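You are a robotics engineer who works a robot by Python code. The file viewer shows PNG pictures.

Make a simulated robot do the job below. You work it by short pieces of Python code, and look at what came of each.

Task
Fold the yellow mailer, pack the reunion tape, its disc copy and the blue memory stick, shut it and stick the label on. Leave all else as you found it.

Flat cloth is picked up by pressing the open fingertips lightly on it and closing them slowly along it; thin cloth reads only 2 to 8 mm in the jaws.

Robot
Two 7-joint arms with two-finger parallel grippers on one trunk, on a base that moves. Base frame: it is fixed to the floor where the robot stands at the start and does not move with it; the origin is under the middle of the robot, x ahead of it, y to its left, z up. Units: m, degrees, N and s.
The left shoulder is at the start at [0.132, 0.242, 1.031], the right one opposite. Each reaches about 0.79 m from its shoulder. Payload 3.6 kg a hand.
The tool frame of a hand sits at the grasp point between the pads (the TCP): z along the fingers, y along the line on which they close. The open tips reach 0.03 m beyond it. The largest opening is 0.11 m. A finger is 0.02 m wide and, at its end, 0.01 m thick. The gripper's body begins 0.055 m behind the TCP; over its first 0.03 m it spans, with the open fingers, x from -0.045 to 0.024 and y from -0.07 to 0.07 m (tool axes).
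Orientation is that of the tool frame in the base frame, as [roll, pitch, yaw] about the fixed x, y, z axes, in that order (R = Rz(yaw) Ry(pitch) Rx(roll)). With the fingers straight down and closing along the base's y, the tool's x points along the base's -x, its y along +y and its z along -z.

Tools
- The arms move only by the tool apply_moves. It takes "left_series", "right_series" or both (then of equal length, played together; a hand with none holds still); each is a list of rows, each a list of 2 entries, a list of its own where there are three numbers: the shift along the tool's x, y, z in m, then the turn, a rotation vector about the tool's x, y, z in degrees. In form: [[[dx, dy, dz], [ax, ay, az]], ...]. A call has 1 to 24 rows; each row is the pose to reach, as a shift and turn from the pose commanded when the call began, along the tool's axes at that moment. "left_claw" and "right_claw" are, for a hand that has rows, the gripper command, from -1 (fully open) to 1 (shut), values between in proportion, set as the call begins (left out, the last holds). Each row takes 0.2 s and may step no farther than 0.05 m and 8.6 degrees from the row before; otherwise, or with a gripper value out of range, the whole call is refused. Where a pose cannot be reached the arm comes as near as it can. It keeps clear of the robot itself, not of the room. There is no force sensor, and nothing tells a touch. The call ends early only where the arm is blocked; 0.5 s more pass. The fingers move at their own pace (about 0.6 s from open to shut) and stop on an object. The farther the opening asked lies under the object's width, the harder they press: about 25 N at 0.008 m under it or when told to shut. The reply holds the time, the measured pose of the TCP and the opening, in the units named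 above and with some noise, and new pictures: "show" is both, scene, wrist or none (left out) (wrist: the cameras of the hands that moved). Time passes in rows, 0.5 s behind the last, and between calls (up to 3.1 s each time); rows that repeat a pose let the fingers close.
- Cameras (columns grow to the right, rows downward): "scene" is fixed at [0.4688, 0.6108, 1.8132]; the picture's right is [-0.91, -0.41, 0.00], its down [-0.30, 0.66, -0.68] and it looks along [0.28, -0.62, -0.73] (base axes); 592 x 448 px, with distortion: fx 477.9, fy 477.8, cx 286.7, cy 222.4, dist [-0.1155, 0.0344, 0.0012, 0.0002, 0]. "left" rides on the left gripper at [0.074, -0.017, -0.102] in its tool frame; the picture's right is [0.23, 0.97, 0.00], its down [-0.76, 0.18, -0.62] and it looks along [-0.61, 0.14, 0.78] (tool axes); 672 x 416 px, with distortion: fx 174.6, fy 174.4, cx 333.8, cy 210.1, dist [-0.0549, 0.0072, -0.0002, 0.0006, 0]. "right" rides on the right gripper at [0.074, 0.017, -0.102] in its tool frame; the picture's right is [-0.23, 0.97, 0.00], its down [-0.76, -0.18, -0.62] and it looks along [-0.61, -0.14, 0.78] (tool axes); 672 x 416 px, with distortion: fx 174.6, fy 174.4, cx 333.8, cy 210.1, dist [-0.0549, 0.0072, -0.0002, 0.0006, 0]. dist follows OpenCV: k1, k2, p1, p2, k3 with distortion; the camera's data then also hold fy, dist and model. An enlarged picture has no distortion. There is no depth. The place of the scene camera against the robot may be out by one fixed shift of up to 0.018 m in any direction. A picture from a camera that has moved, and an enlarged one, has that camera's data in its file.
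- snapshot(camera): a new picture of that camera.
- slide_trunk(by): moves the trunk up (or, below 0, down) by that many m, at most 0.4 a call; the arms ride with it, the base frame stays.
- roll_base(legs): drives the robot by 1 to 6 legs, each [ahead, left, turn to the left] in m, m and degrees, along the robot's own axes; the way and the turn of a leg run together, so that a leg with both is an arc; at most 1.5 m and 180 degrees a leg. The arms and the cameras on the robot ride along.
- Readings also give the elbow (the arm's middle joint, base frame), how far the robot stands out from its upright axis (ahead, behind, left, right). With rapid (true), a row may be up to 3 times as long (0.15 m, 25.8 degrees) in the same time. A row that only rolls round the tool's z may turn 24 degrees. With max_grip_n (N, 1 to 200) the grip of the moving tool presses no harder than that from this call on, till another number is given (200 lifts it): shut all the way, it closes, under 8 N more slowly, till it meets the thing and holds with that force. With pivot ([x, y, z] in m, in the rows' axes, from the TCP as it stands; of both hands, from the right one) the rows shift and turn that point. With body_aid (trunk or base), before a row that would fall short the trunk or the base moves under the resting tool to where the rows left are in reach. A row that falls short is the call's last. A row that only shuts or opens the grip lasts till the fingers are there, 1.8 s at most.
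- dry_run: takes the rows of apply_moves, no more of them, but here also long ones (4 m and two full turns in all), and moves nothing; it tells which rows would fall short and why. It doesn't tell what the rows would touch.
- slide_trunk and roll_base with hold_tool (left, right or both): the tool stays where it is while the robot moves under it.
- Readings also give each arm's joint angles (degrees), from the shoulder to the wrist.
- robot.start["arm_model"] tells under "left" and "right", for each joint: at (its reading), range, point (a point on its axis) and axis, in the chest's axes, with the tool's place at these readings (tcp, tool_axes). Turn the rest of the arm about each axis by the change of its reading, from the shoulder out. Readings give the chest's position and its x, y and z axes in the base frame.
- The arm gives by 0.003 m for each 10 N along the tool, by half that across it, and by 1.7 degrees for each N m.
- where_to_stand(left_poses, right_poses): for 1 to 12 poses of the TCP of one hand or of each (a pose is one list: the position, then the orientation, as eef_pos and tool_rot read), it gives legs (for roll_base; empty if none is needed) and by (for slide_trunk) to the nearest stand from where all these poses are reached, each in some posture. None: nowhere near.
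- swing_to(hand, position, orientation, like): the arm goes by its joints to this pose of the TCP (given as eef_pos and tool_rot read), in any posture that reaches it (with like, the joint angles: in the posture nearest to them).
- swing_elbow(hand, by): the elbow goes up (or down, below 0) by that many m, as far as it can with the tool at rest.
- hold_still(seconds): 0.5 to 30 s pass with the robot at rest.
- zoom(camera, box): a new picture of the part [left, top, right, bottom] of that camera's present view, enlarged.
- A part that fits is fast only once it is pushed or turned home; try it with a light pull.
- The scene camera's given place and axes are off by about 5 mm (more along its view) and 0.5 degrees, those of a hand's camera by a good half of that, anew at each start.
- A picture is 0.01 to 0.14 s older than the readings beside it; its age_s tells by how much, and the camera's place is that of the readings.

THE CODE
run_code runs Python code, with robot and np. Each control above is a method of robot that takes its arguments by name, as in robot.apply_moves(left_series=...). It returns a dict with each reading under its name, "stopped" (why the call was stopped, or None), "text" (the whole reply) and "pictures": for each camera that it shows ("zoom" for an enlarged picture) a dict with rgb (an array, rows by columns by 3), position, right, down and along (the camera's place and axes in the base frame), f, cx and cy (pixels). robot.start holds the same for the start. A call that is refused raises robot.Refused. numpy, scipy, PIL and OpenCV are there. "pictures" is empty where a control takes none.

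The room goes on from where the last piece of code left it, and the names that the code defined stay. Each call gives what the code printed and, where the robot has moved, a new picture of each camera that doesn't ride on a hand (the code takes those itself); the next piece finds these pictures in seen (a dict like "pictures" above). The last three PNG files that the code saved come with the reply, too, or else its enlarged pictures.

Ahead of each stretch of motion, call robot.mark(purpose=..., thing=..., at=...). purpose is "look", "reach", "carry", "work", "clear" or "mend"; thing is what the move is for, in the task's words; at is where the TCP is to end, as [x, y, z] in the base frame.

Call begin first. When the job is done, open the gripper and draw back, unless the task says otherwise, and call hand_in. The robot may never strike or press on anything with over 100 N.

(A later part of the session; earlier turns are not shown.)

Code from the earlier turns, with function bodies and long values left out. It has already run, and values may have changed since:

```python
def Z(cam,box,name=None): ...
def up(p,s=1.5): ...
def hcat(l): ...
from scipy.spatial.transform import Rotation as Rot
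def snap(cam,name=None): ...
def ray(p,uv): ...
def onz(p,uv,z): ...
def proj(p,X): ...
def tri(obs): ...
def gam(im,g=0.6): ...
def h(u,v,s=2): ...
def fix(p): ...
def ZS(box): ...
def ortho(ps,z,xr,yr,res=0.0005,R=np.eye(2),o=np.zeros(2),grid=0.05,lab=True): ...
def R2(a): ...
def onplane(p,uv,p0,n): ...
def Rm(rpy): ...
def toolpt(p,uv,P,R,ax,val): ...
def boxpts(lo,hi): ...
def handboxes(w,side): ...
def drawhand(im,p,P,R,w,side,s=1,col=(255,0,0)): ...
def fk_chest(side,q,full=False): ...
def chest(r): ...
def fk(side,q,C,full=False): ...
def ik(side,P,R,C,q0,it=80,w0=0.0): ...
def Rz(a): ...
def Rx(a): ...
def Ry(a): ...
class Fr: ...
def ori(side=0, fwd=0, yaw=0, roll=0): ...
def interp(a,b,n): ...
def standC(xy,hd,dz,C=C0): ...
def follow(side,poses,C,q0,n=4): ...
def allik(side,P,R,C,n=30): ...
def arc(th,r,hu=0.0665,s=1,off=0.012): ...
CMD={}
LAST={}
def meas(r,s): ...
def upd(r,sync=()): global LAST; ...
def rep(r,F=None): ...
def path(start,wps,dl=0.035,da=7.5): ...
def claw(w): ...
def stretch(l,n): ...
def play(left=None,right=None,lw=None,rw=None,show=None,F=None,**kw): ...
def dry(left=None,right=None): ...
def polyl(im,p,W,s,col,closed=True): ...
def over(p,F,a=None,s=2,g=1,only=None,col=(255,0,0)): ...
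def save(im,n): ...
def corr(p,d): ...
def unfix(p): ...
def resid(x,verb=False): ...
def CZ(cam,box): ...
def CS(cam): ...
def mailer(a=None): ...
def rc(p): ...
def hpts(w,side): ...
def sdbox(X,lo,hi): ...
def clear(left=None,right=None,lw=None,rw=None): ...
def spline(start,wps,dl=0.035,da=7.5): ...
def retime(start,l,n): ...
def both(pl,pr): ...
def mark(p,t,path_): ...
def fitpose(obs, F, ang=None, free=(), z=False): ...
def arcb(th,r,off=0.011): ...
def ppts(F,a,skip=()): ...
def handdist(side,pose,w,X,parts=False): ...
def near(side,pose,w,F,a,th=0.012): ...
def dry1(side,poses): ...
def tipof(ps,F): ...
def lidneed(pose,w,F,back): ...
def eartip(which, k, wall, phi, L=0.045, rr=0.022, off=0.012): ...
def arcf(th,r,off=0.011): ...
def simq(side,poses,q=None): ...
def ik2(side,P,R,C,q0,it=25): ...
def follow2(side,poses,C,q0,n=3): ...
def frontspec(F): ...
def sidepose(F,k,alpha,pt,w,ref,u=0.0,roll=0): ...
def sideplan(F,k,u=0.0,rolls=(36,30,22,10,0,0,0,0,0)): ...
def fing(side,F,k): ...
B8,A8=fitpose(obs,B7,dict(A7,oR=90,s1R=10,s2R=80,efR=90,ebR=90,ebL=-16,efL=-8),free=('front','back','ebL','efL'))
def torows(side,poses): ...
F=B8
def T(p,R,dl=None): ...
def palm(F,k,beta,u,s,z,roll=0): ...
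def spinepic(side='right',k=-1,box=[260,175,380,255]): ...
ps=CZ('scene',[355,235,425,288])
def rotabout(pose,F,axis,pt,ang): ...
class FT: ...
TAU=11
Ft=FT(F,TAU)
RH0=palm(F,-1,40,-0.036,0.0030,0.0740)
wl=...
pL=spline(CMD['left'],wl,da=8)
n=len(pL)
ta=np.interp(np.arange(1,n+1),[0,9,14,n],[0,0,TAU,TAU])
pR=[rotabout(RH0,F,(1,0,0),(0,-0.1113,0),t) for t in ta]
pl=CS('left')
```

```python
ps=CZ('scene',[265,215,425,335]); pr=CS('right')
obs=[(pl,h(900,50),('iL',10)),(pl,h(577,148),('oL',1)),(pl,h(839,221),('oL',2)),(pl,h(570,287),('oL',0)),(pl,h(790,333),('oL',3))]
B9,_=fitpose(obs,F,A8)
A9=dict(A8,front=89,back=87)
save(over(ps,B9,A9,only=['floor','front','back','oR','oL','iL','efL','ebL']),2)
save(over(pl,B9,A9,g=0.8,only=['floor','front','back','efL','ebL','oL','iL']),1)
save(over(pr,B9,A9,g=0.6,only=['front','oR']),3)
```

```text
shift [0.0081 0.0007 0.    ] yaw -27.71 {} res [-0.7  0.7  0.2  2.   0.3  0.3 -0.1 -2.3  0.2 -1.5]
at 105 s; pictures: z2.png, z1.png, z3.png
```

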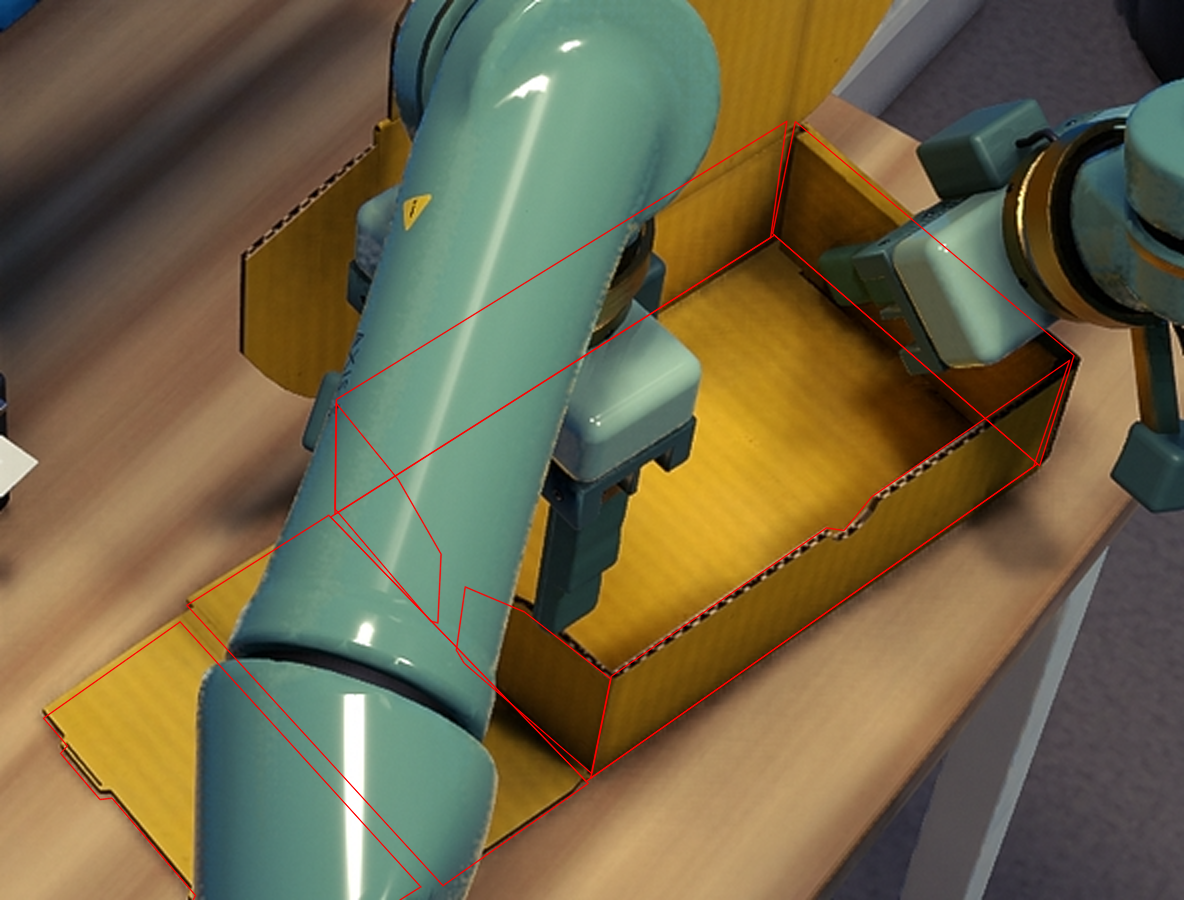

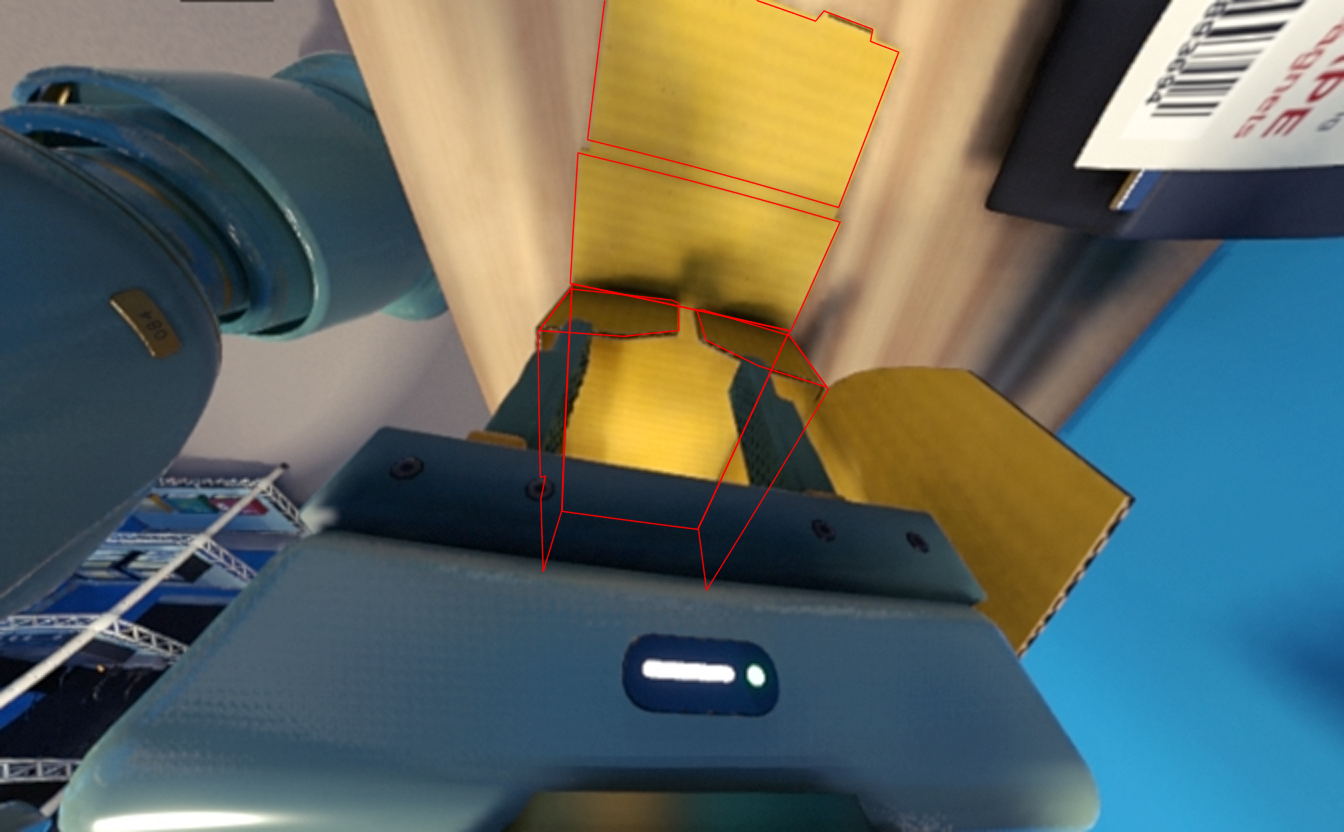

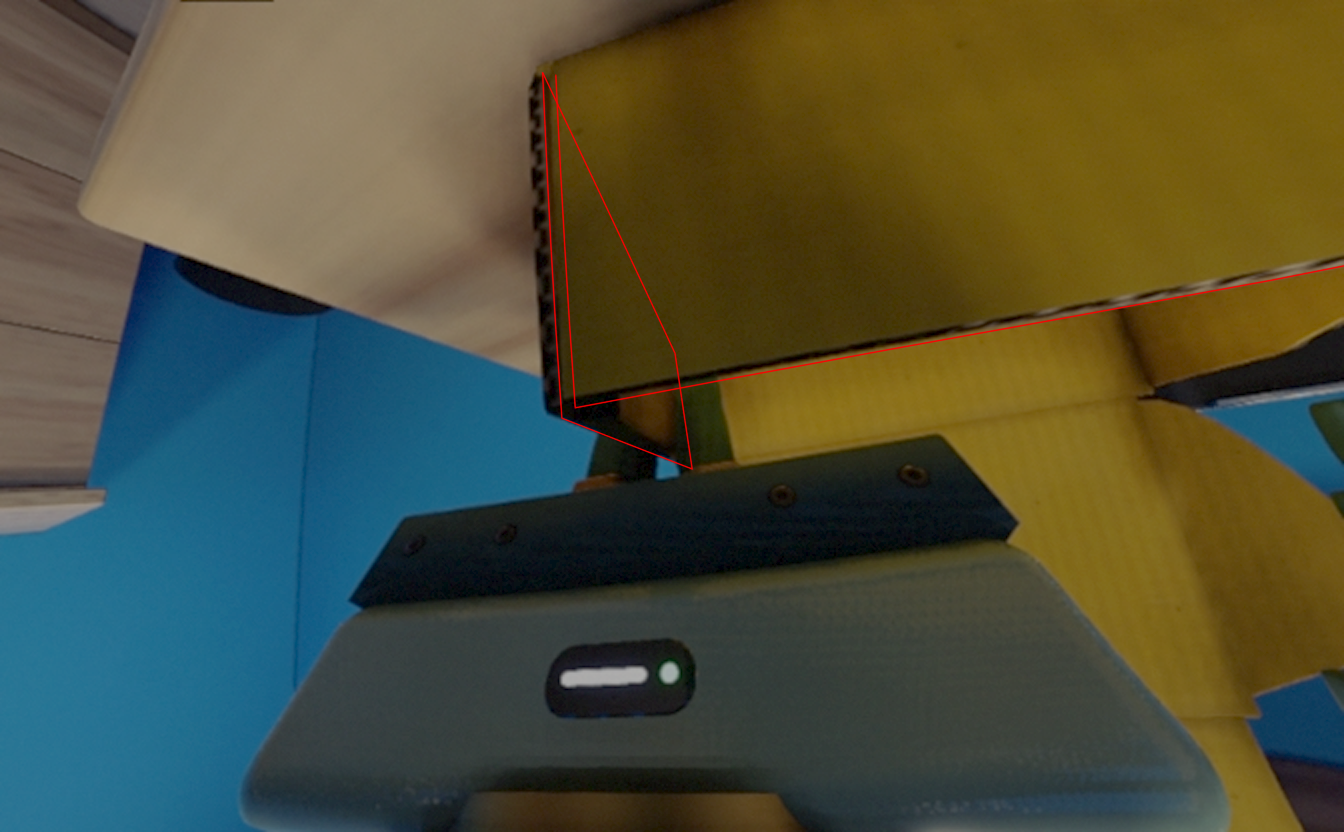

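```python
F=B9
wl=[T((-0.014,0.17,0.078),ori(-18,4,0,62)),T((-0.010,0.245,0.060),ori(-40,4,0,22)),T((-0.006,0.262,0.043),ori(-50,1,0,4),0.025),T((-0.002,0.240,0.028),ori(-52,0,0,0),0.014),T((-0.002,0.214,0.026),ori(-52,0,0,0),0.014)]
pL=spline(CMD['left'],wl,da=8.2); n=len(pL); print(n)
ta=np.interp(np.arange(1,n+1),[0,9,14,n],[0,0,TAU,TAU])
pR=[rotabout(RH0,F,(1,0,0),(0,-0.1125,0),t) for t in ta]
clear(left=pL,right=pR,lw=0.0)
print([near('left',x,0.0,FT(F,t),A9,0.012) for x,t in zip(pL,ta)][8:])
r=play(left=pL,right=pR,lw=0.0,F=F)
pl=CS('left'); ps=CZ('scene',[245,205,425,341])
save(over(pl,FT(F,TAU),A9,g=0.8,only=['floor','front','efL','ebL','oL','iL']),1); save(over(ps,FT(F,TAU),A9,only=['floor','front','back','oR','oL','iL','efL','ebL']),2)
```

```text
18
n 18 {'Ltable': (0.0181, 17), 'Ltape': (0.0163, 14), 'Ldisc': (0.023, 17), 'Llabel': (0.04, 17), 'Rtable': (0.0156, 13)}
[[], [], [], [], [], [], [], [], [], ['f-iL 5']]
t 109.3 stopped None
left tip [-0.0032  0.2134  0.0264] err mm [-1.3 -0.   0.5] deg [0.4 0.4 0.1] w 0.0001 q [ 83  54 -63  75 152 -92  42]
right tip [ 0.0269 -0.1144  0.0253] err mm [-1.  -0.8  0.6] deg [-0.8  0.3 -0. ] w 0.0091 q [ 127   26 -122  108 -143   62  -93]
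at 109 s; pictures: scene, z1.png, z2.png
```

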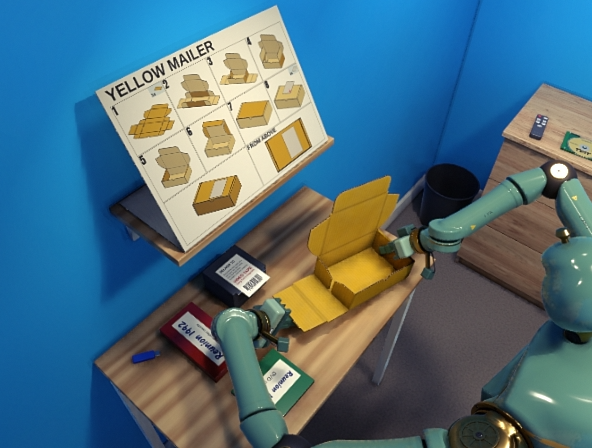

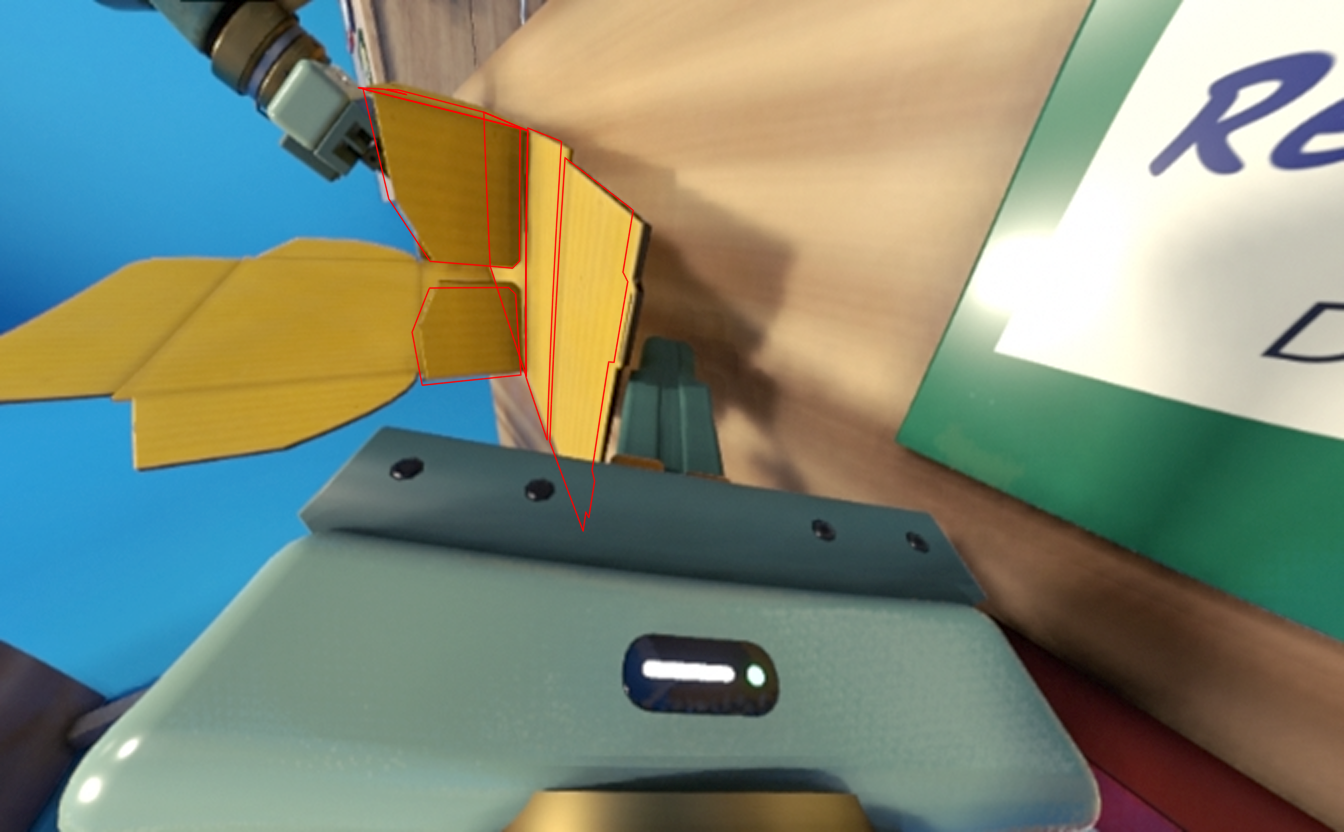

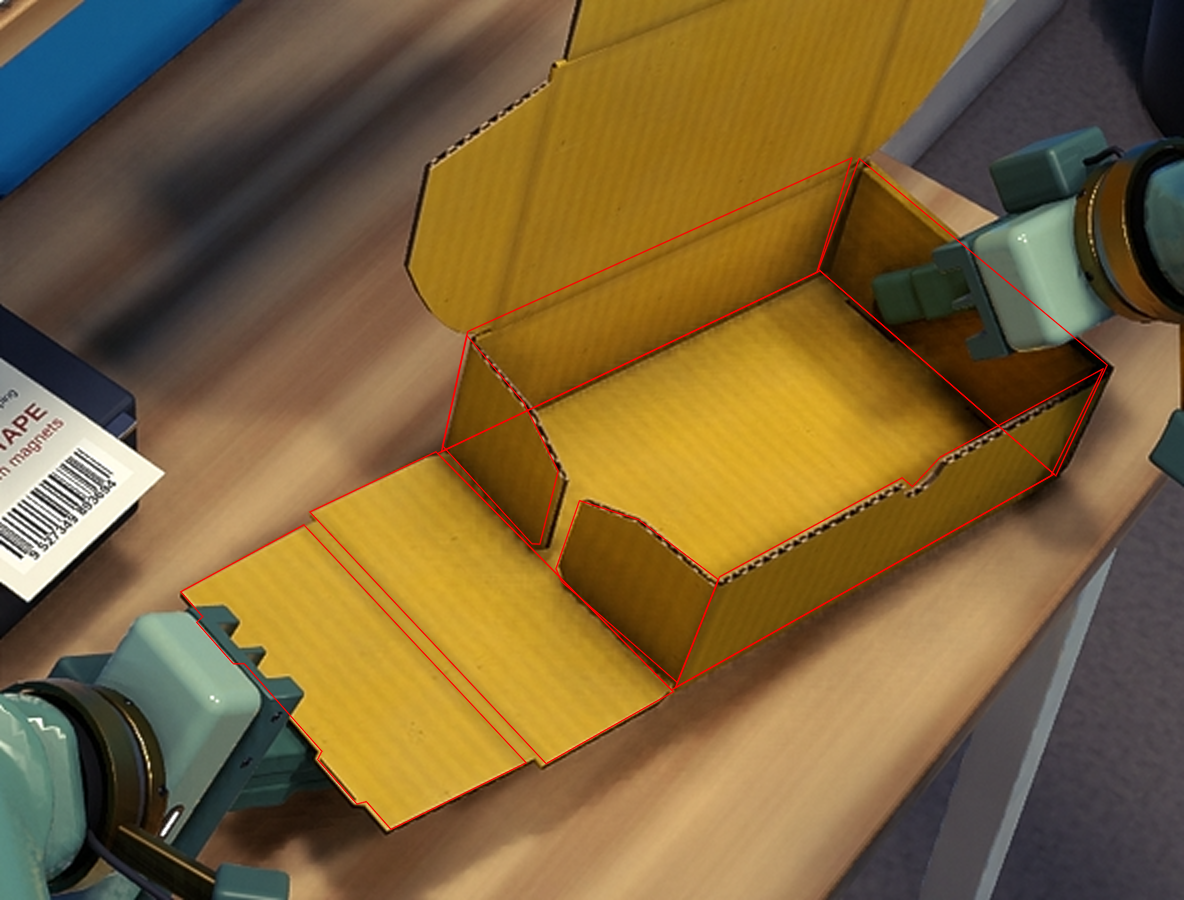

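```python
Ft=FT(F,TAU)
def untilt(X): return (F.b(X)-Ft.c)@Ft.Rt+Ft.c
for nm,a_,b_ in (('dL top outer',h(136,469),h(428,163)),('dL knee',h(286,448),h(405,265)),('lid top L',h(116,398),h(553,68))):
    X=tri([(pl,a_),(ps,b_)]) if True else None
    X=X[0] if isinstance(X,tuple) else X
    print(nm,untilt(np.array(X)).round(4))
print(mailer(dict(A9,back=90))['dL'].round(4))
```

```text
dL top outer [0.0728 0.1519 0.1678]
dL knee [0.0714 0.1516 0.1192]
lid top L [0.0717 0.0995 0.1924]
[[0.0676 0.0996 0.0684]
 [0.0675 0.1088 0.0694]
 [0.0674 0.12   0.0766]
 [0.0672 0.1362 0.0938]
 [0.067  0.1535 0.1243]
 [0.067  0.1535 0.1721]
 [0.0674 0.0996 0.1914]]
at 109 s; pictures: none, as the robot has not moved
```

```python
pL=spline(CMD['left'],[sidepose(F,1,52,(-0.096,0.046),0,'C',u=-0.002)+(0.005,),sidepose(F,1,52,(-0.087,0.060),0,'C',u=-0.002)+(0.006,)]); n=len(pL); print(n)
pR=[rotabout(RH0,F,(1,0,0),(0,-0.1125,0),t) for t in np.linspace(TAU,0,n+1)[1:]]
mark('work','yellow mailer: left side wall',[sidepose(F,1,0,(-0.003,0.027),0.042,'L')])
r=play(left=pL,right=pR,F=F)
pl=CS('left'); ps=CZ('scene',[245,205,425,341])
A9.update(oL=26,s1L=6,s2L=10)
save(over(pl,F,A9,g=0.8,only=['floor','front','efL','ebL','oL','iL']),1); save(over(ps,F,A9,only=['floor','front','back','oR','oL','iL','efL','ebL']),2)
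```

```text
6
t 110.9 stopped None
left tip [-0.0027  0.2031  0.0515] err mm [-0.5  0.1 -0.5] deg [0.5 0.3 0. ] w 0.0001 q [ 86  53 -63  77 152 -93  46]
right tip [ 0.0284 -0.1095  0.0244] err mm [ 0.4 -1.4  0.2] deg [-0.4  0.3 -0.2] w 0.0091 q [ 130   18 -125  105 -140   69  -98]
at 111 s; pictures: scene, z1.png, z2.png
```

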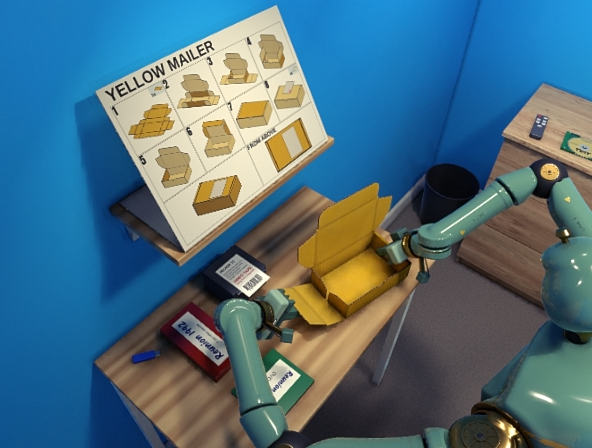

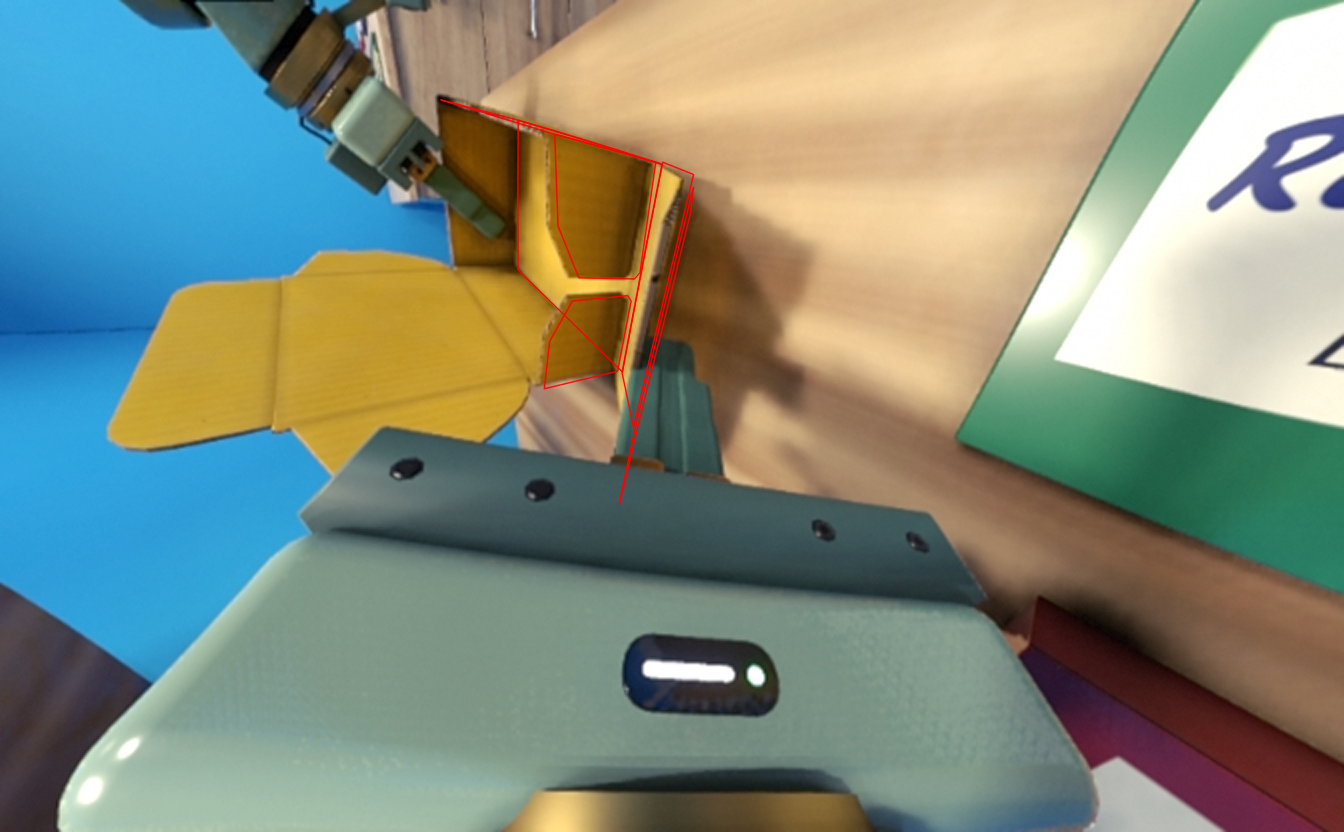

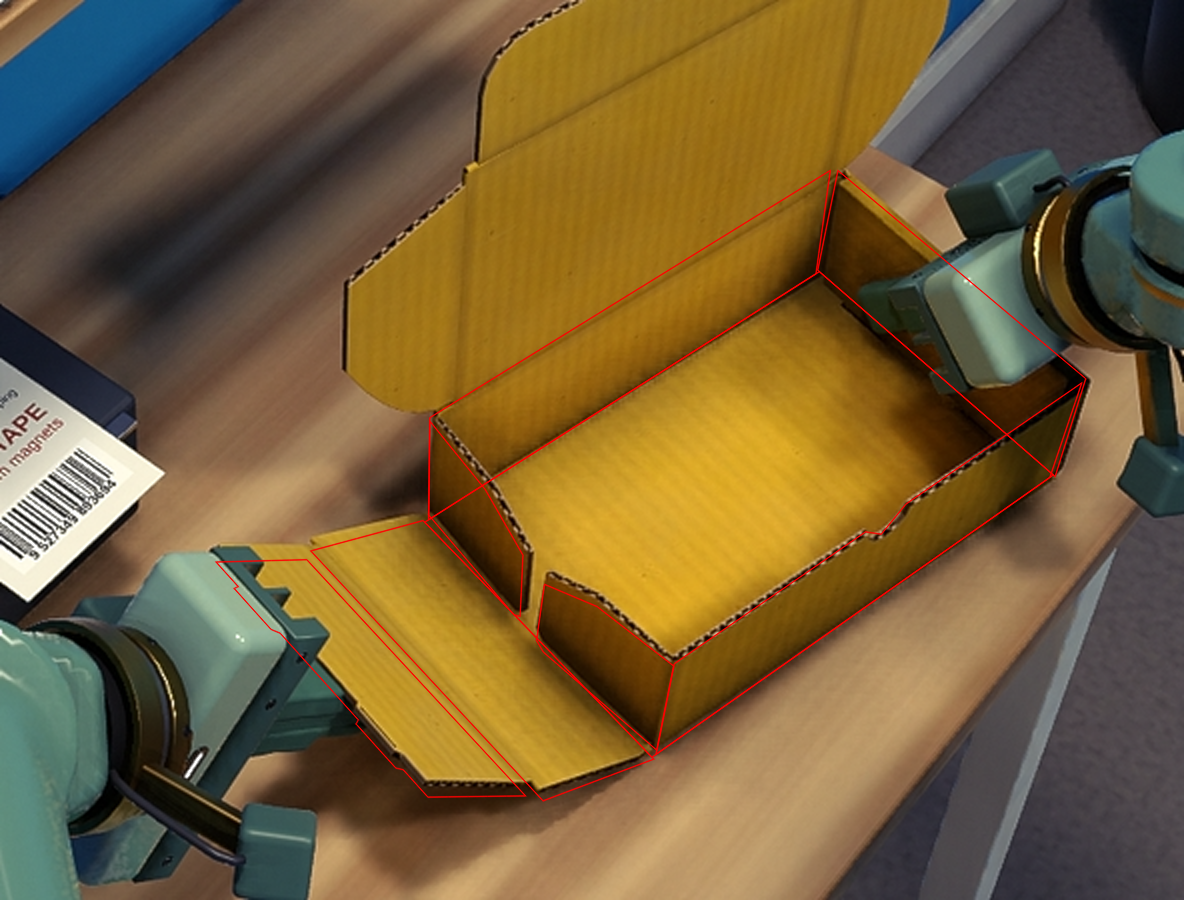

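```python
W=0.042; U0=-0.003
wl=[sidepose(F,1,52,(-0.072,0.078),W,'C',u=U0)+(0.004,),sidepose(F,1,50,(-0.037,0.099),W,'C',u=U0)+(0.014,),sidepose(F,1,46,(0.004,0.103),W,'C',u=U0)+(0.014,),sidepose(F,1,38,(0.025,0.087),W,'U',u=U0)+(0.008,)]
pL=spline(CMD['left'],wl,da=6); print(len(pL)); clear(left=pL,lw=W); dry(left=pL)
print([near('left',x,W,F,dict(A9,back=88),0.012) for x in pL[-3:]])
r=play(left=pL,lw=W,F=F); fing('left',F,1)
pl=CS('left'); ps=CZ('scene',[245,205,425,341])
A9.update(oL=86,s1L=26,s2L=40,efL=90,ebL=90,front=88,back=88)
save(over(pl,F,A9,g=0.8,only=['floor','front','efL','ebL','oL','iL']),1); save(over(ps,F,A9,only=['floor','front','back','oR','oL','iL']),2)
```

```text
11
n 11 {'Ltable': (0.0302, 0), 'Llabel': (0.0458, 0)}
every row is in reach
[[], [], ['f-efL 10', 'f-ebL 12']]
t 113.6 stopped None
left tip [-0.0058  0.1026  0.0743] err mm [-2.   2.1  0.2] deg [ 0.1  0.  -0.1] w 0.0415 q [ 97  43 -71  86 136 -90  68]
right tip [ 0.0284 -0.1099  0.0243] err mm [ 0.1 -1.8 -0. ] deg [-0.5  0.3  0.1] w 0.0091 q [ 130   18 -125  105 -140   69  -98]
{'U': (np.float64(0.0238), np.float64(0.087)), 'L': (np.float64(-0.0089), np.float64(0.0615))}
at 114 s; pictures: scene, z1.png, z2.png
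```

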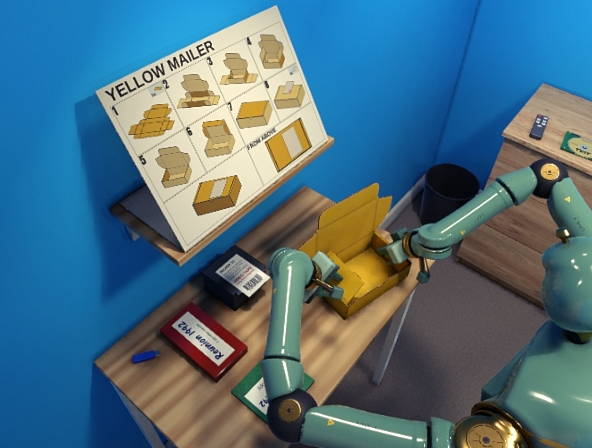

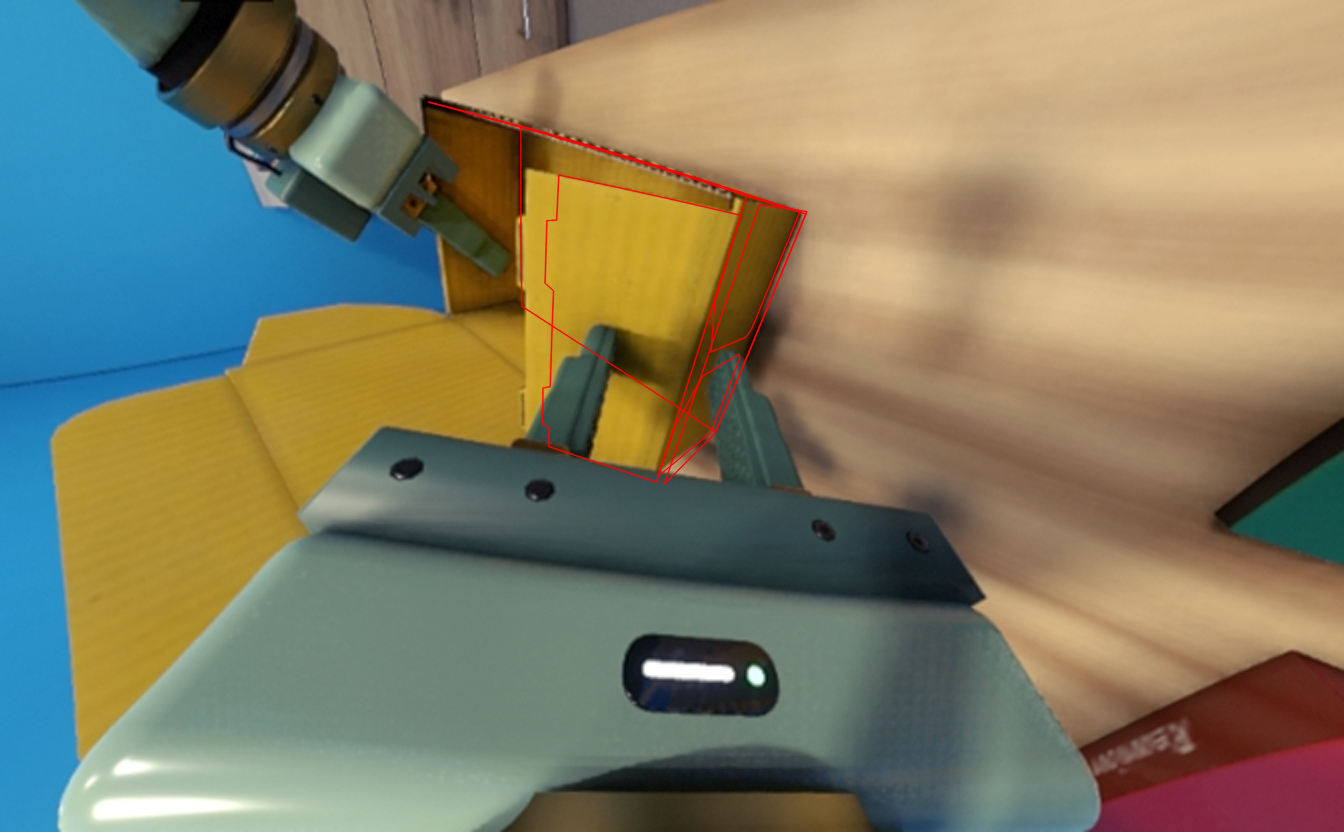

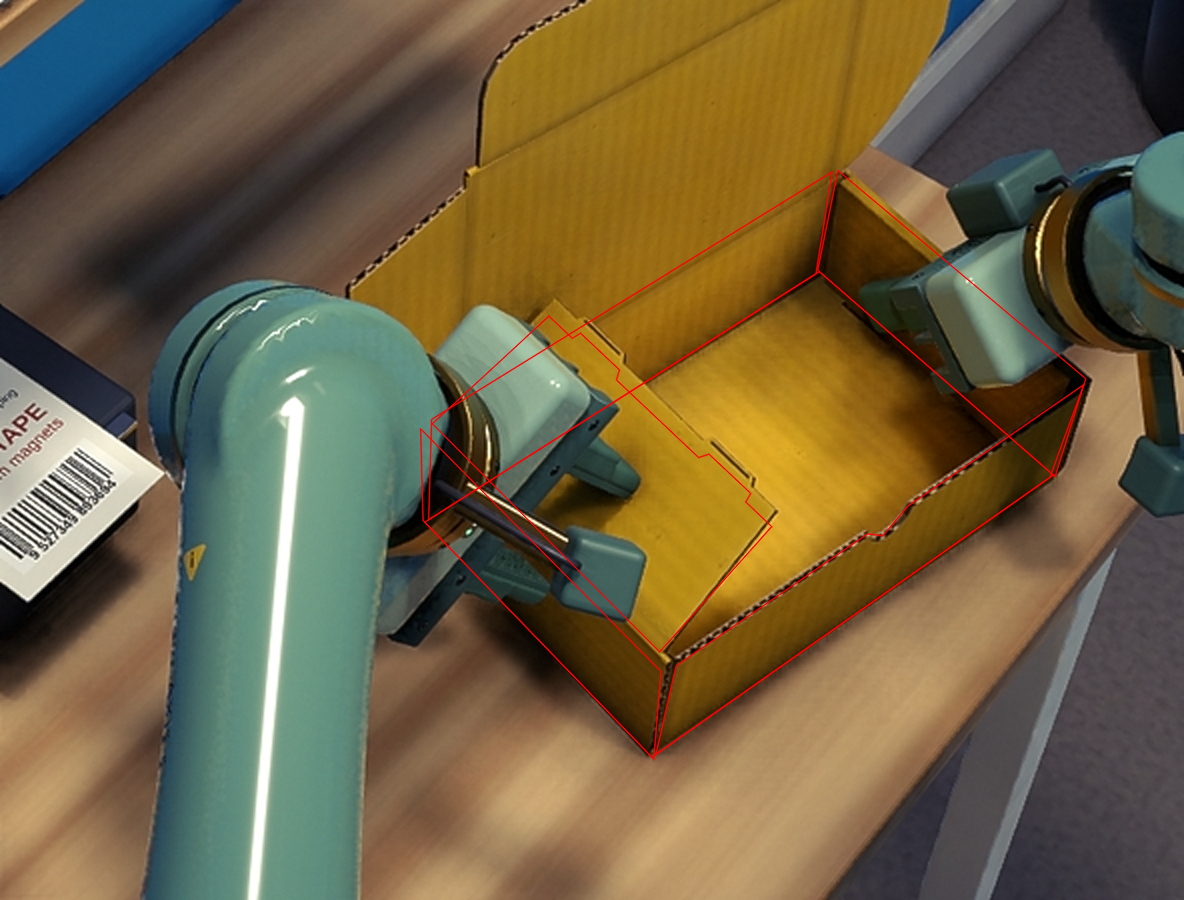

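```python
wl=[sidepose(F,1,29,(0.033,0.071),W,'U',u=0)+(0.006,),sidepose(F,1,22,(0.035,0.056),W,'U',u=0.002)+(0.005,)]
pL=spline(CMD['left'],wl,da=6); print(len(pL))
r=play(left=pL,F=F); fing('left',F,1)
pl=CS('left'); ps=CZ('scene',[290,235,400,318])
A9.update(oL=90,s1L=30,s2L=85)
save(over(pl,F,A9,g=0.8,only=['floor','front','oL','iL']),1); save(gam(up(ps,2),0.7),2)
```

```text
5
t 115.2 stopped None
left tip [0.0002 0.0944 0.048 ] err mm [-1.6  0.6 -0.1] deg [ 0.1  0.  -0.4] w 0.042 q [104  35 -79  84 130 -98  78]
right tip [ 0.0284 -0.1092  0.0246] err mm [ 0.5 -1.1  0.3] deg [-0.5  0.3 -0.3] w 0.0091 q [ 130   18 -125  105 -140   69  -98]
{'U': (np.float64(0.0351), np.float64(0.0559)), 'L': (np.float64(-0.0038), np.float64(0.0402))}
at 115 s; pictures: scene, z1.png, z2.png
```

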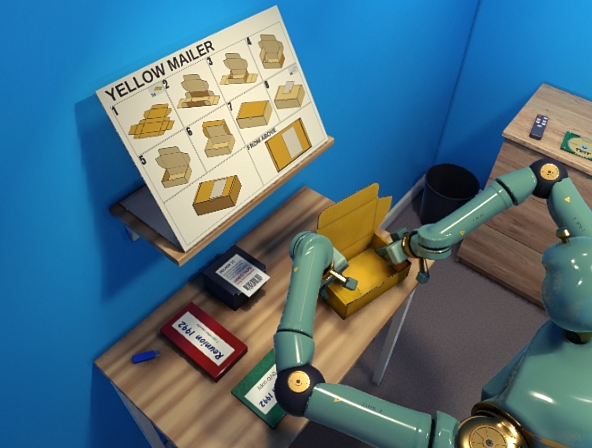

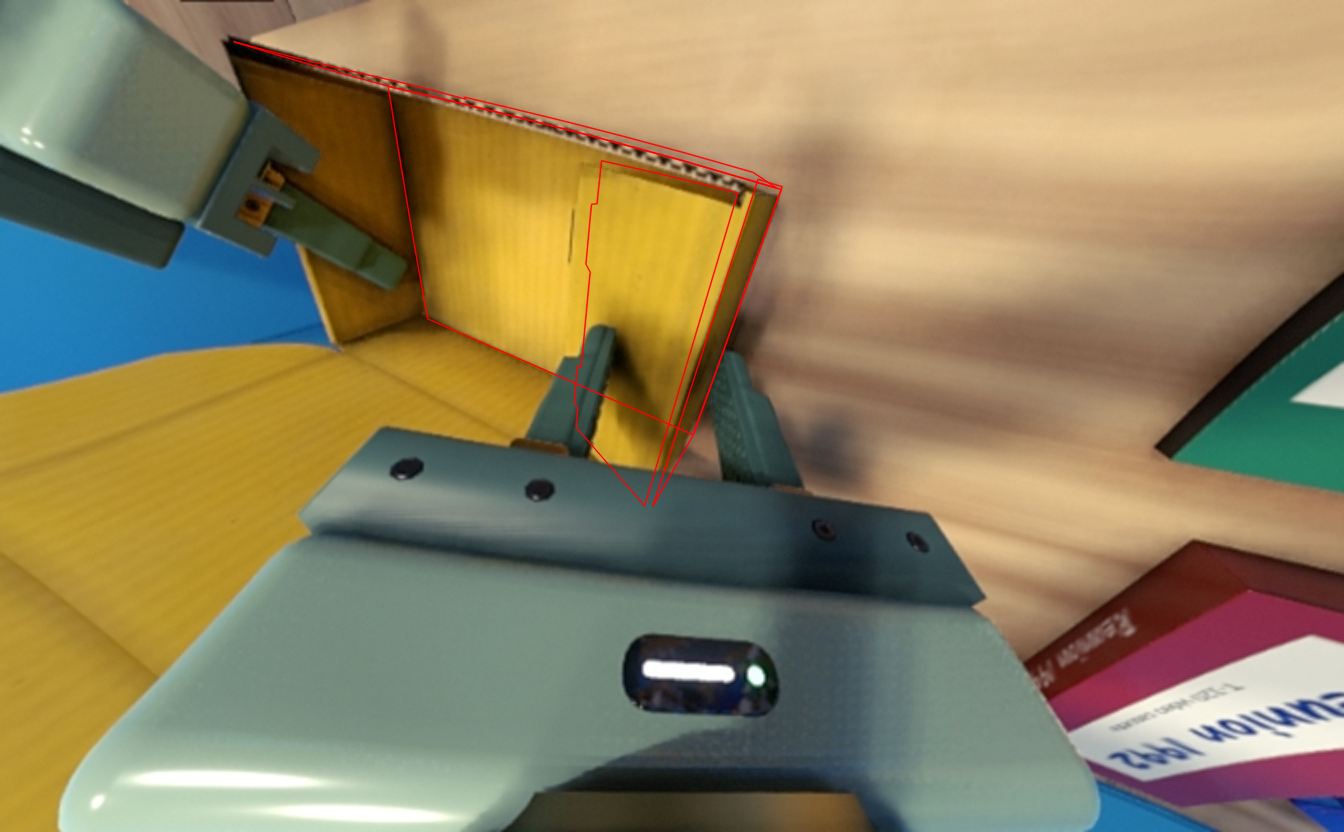

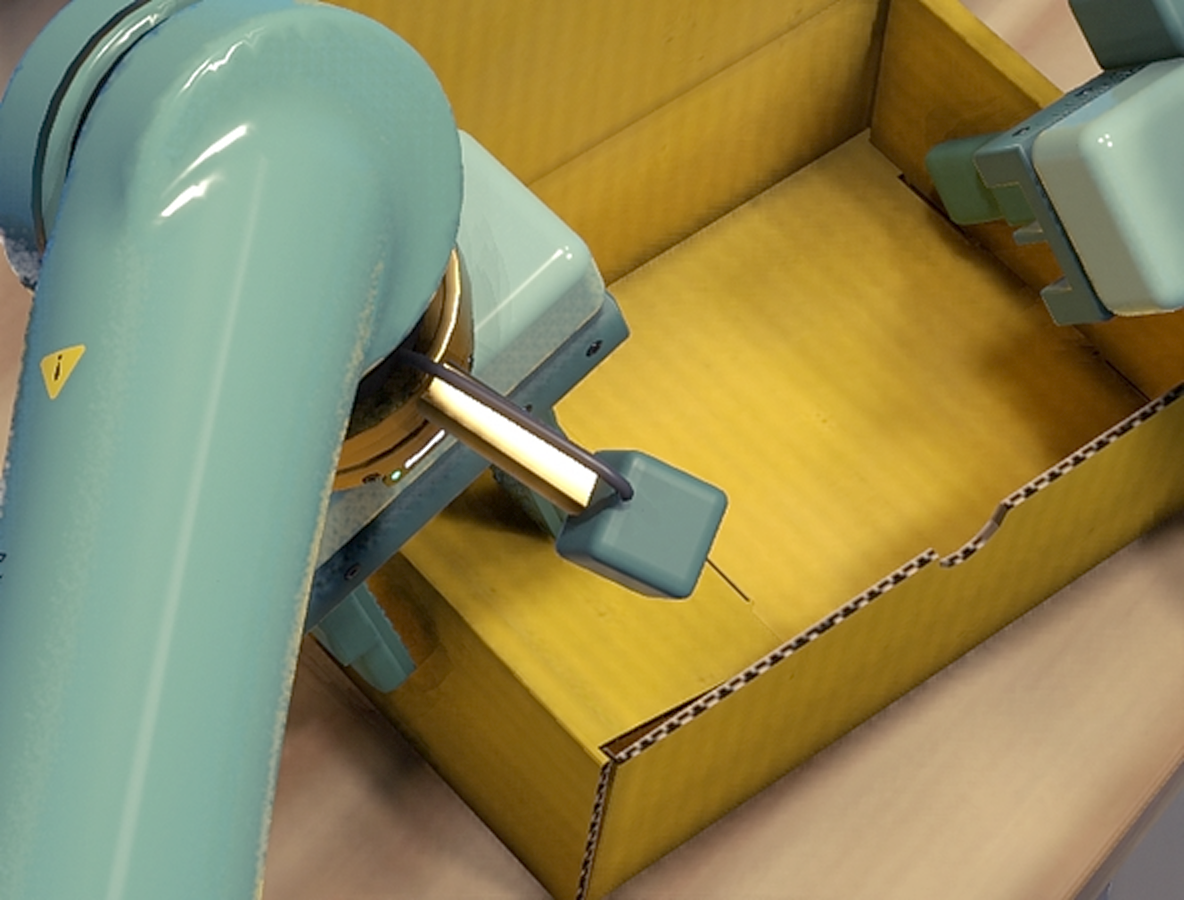

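```python
def lp(alpha,beta,u,sL,z,w):
    Rb=ori(-alpha,beta,0,0); return F.tip(np.array([u,0.110-sL,z])-Rb[:,1]*w/2,Rb)
p1=spline(CMD['left'],[lp(12,6,0.006,-0.003,0.036,W)+(0.005,),lp(0,14,0.012,-0.003,0.031,W)+(0.005,)],da=6)
p2=path(p1[-1],[lp(0,22,0.019,-0.0035,0.029,0.031)],da=8.3)
p3=path(p2[-1],[lp(0,30,0.027,-0.0035,0.027,0.021)],da=8.3)
p4=path(p3[-1],[palm(F,1,40,-0.036,0.0035,0.0745)],da=6)
clear(left=p1+p2+p3+p4,lw=W); dry(left=p1+p2+p3+p4)
print([near('left',x,0.02,F,dict(A9,s1L=60,s2L=118),0.008) for x in (p2[-1],p3[-1],p4[-1])])
r=play(left=p1,F=F); fing('left',F,1)
r=play(left=p2,lw=0.031,F=F); fing('left',F,1)
pl=CS('left'); ps=CZ('scene',[290,235,400,318])
save(gam(up(pl,2),0.8),1); save(gam(up(ps,2),0.7),2)
```

```text
n 9 {'Ltable': (0.0184, 8)}
every row is in reach
[['f-efL 7', 'f-ebL 0', 'f-oL -2', 'f-iL 3'], ['f-ebL 5', 'f-oL 3'], ['f-oL 7', 'body-oL 7', 'f-iL 6', 'body-iL 6']]
t 116.5 stopped None
left tip [0.0105 0.0932 0.0313] err mm [-0.7  1.7  0.3] deg [ 0.   0.2 -0. ] w 0.0422 q [ 111   29  -92   92  111 -101   96]
right tip [ 0.0275 -0.1097  0.025 ] err mm [-0.5 -1.1  0.7] deg [-0.3  0.2 -0.4] w 0.0091 q [ 131   18 -124  105 -140   69  -98]
{'U': (np.float64(0.0379), np.float64(0.0314)), 'L': (np.float64(-0.0043), np.float64(0.0313))}
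t 117.1 stopped None
left tip [0.0177 0.0973 0.0292] err mm [-1.4 -0.1  0.2] deg [ 0.3  0.2 -0.3] w 0.0315 q [110  32 -92  99 101 -97 100]
right tip [ 0.0277 -0.1093  0.025 ] err mm [-0.2 -0.9  0.7] deg [-0.3  0.2 -0.4] w 0.0091 q [ 131   18 -124  105 -140   69  -98]
{'U': (np.float64(0.0284), np.float64(0.0291)), 'L': (np.float64(-0.0031), np.float64(0.0292))}
at 117 s; pictures: scene, z1.png, z2.png
```

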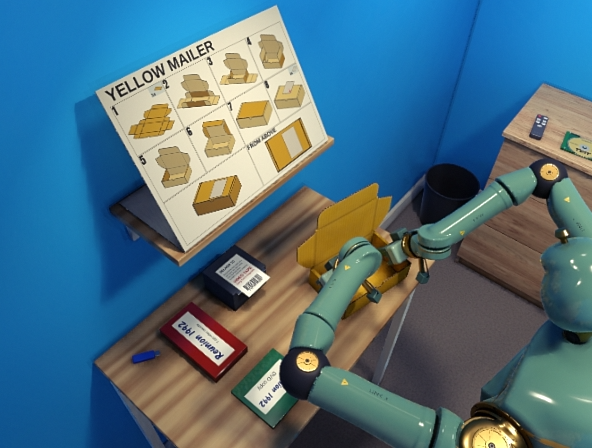

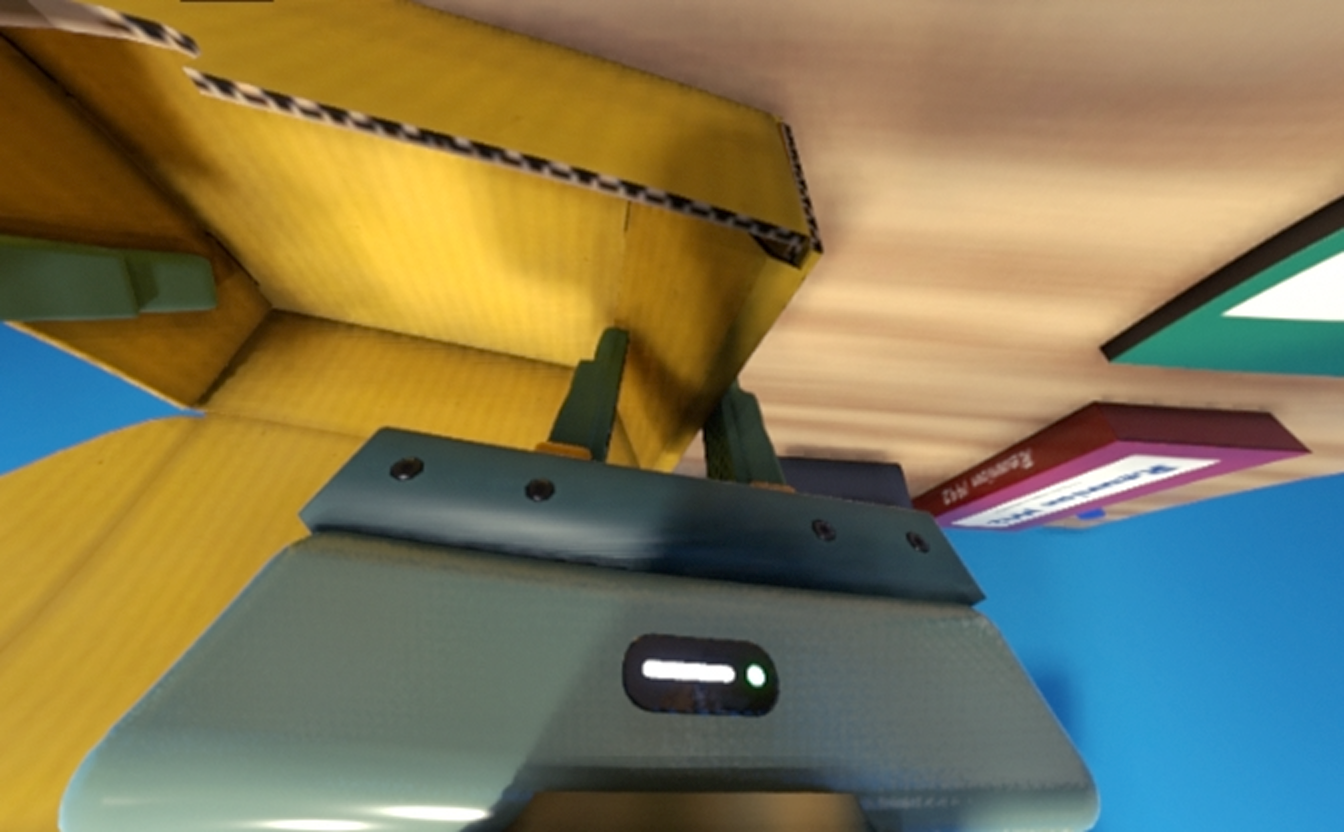

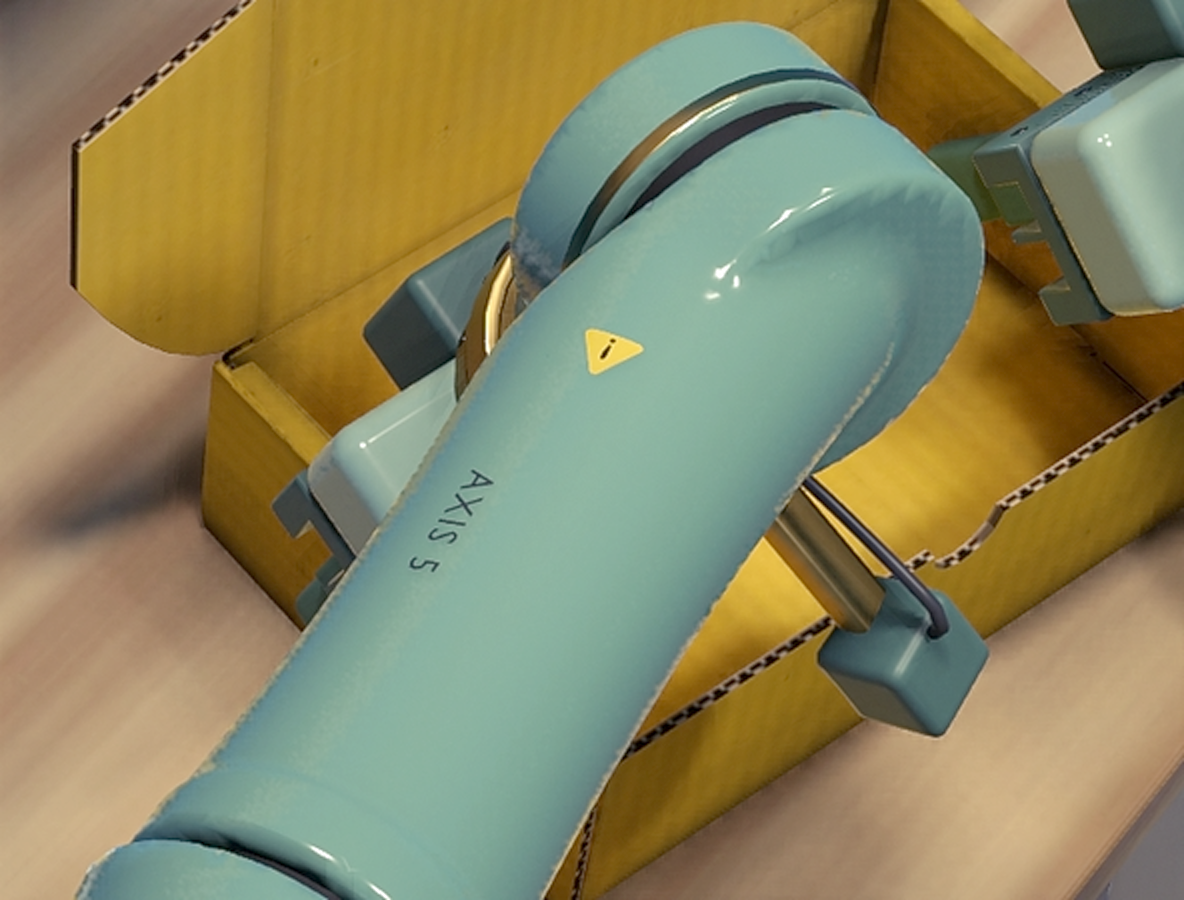

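```python
r=play(left=p3,lw=0.021,F=F); fing('left',F,1)
p4=path(CMD['left'],[palm(F,1,40,-0.036,0.0035,0.0725)],da=6)
r=play(left=p4,lw=0.0125,F=F); fing('left',F,1)
P,R=meas(LAST,'left'); print(F.b(P+R@[0.024,0,-0.055]))
save(spinepic('left',1,[288,175,408,255]),1)
pr=CS('right'); save(gam(up(pr,2),0.6),2)
```

```text
t 117.9 stopped None
left tip [0.0218 0.1012 0.0305] err mm [-5.1  1.1  3.6] deg [-0.2  0.5 -0.7] w 0.0234 q [108  34 -92 105  89 -94 102]
right tip [ 0.0276 -0.1095  0.0247] err mm [-0.3 -1.   0.5] deg [-0.2  0.2 -0.4] w 0.0091 q [ 131   18 -124  105 -140   69  -98]
{'U': (np.float64(0.0205), np.float64(0.0306)), 'L': (np.float64(-0.0029), np.float64(0.0304))}
t 118.7 stopped None
left tip [0.029  0.1037 0.0323] err mm [-7.8  1.7  9.8] deg [-0.4  1.1 -1.2] w 0.0172 q [106  37 -93 110  76 -91 107]
right tip [ 0.0272 -0.1103  0.025 ] err mm [-0.9 -1.3  0.8] deg [-0.4  0.5 -1.1] w 0.0092 q [ 131   17 -125  104 -139   70  -98]
{'U': (np.float64(0.0149), np.float64(0.0324)), 'L': (np.float64(-0.0023), np.float64(0.0322))}
[-0.0433  0.106   0.083 ]
at 119 s; pictures: scene, z1.png, z2.png
```

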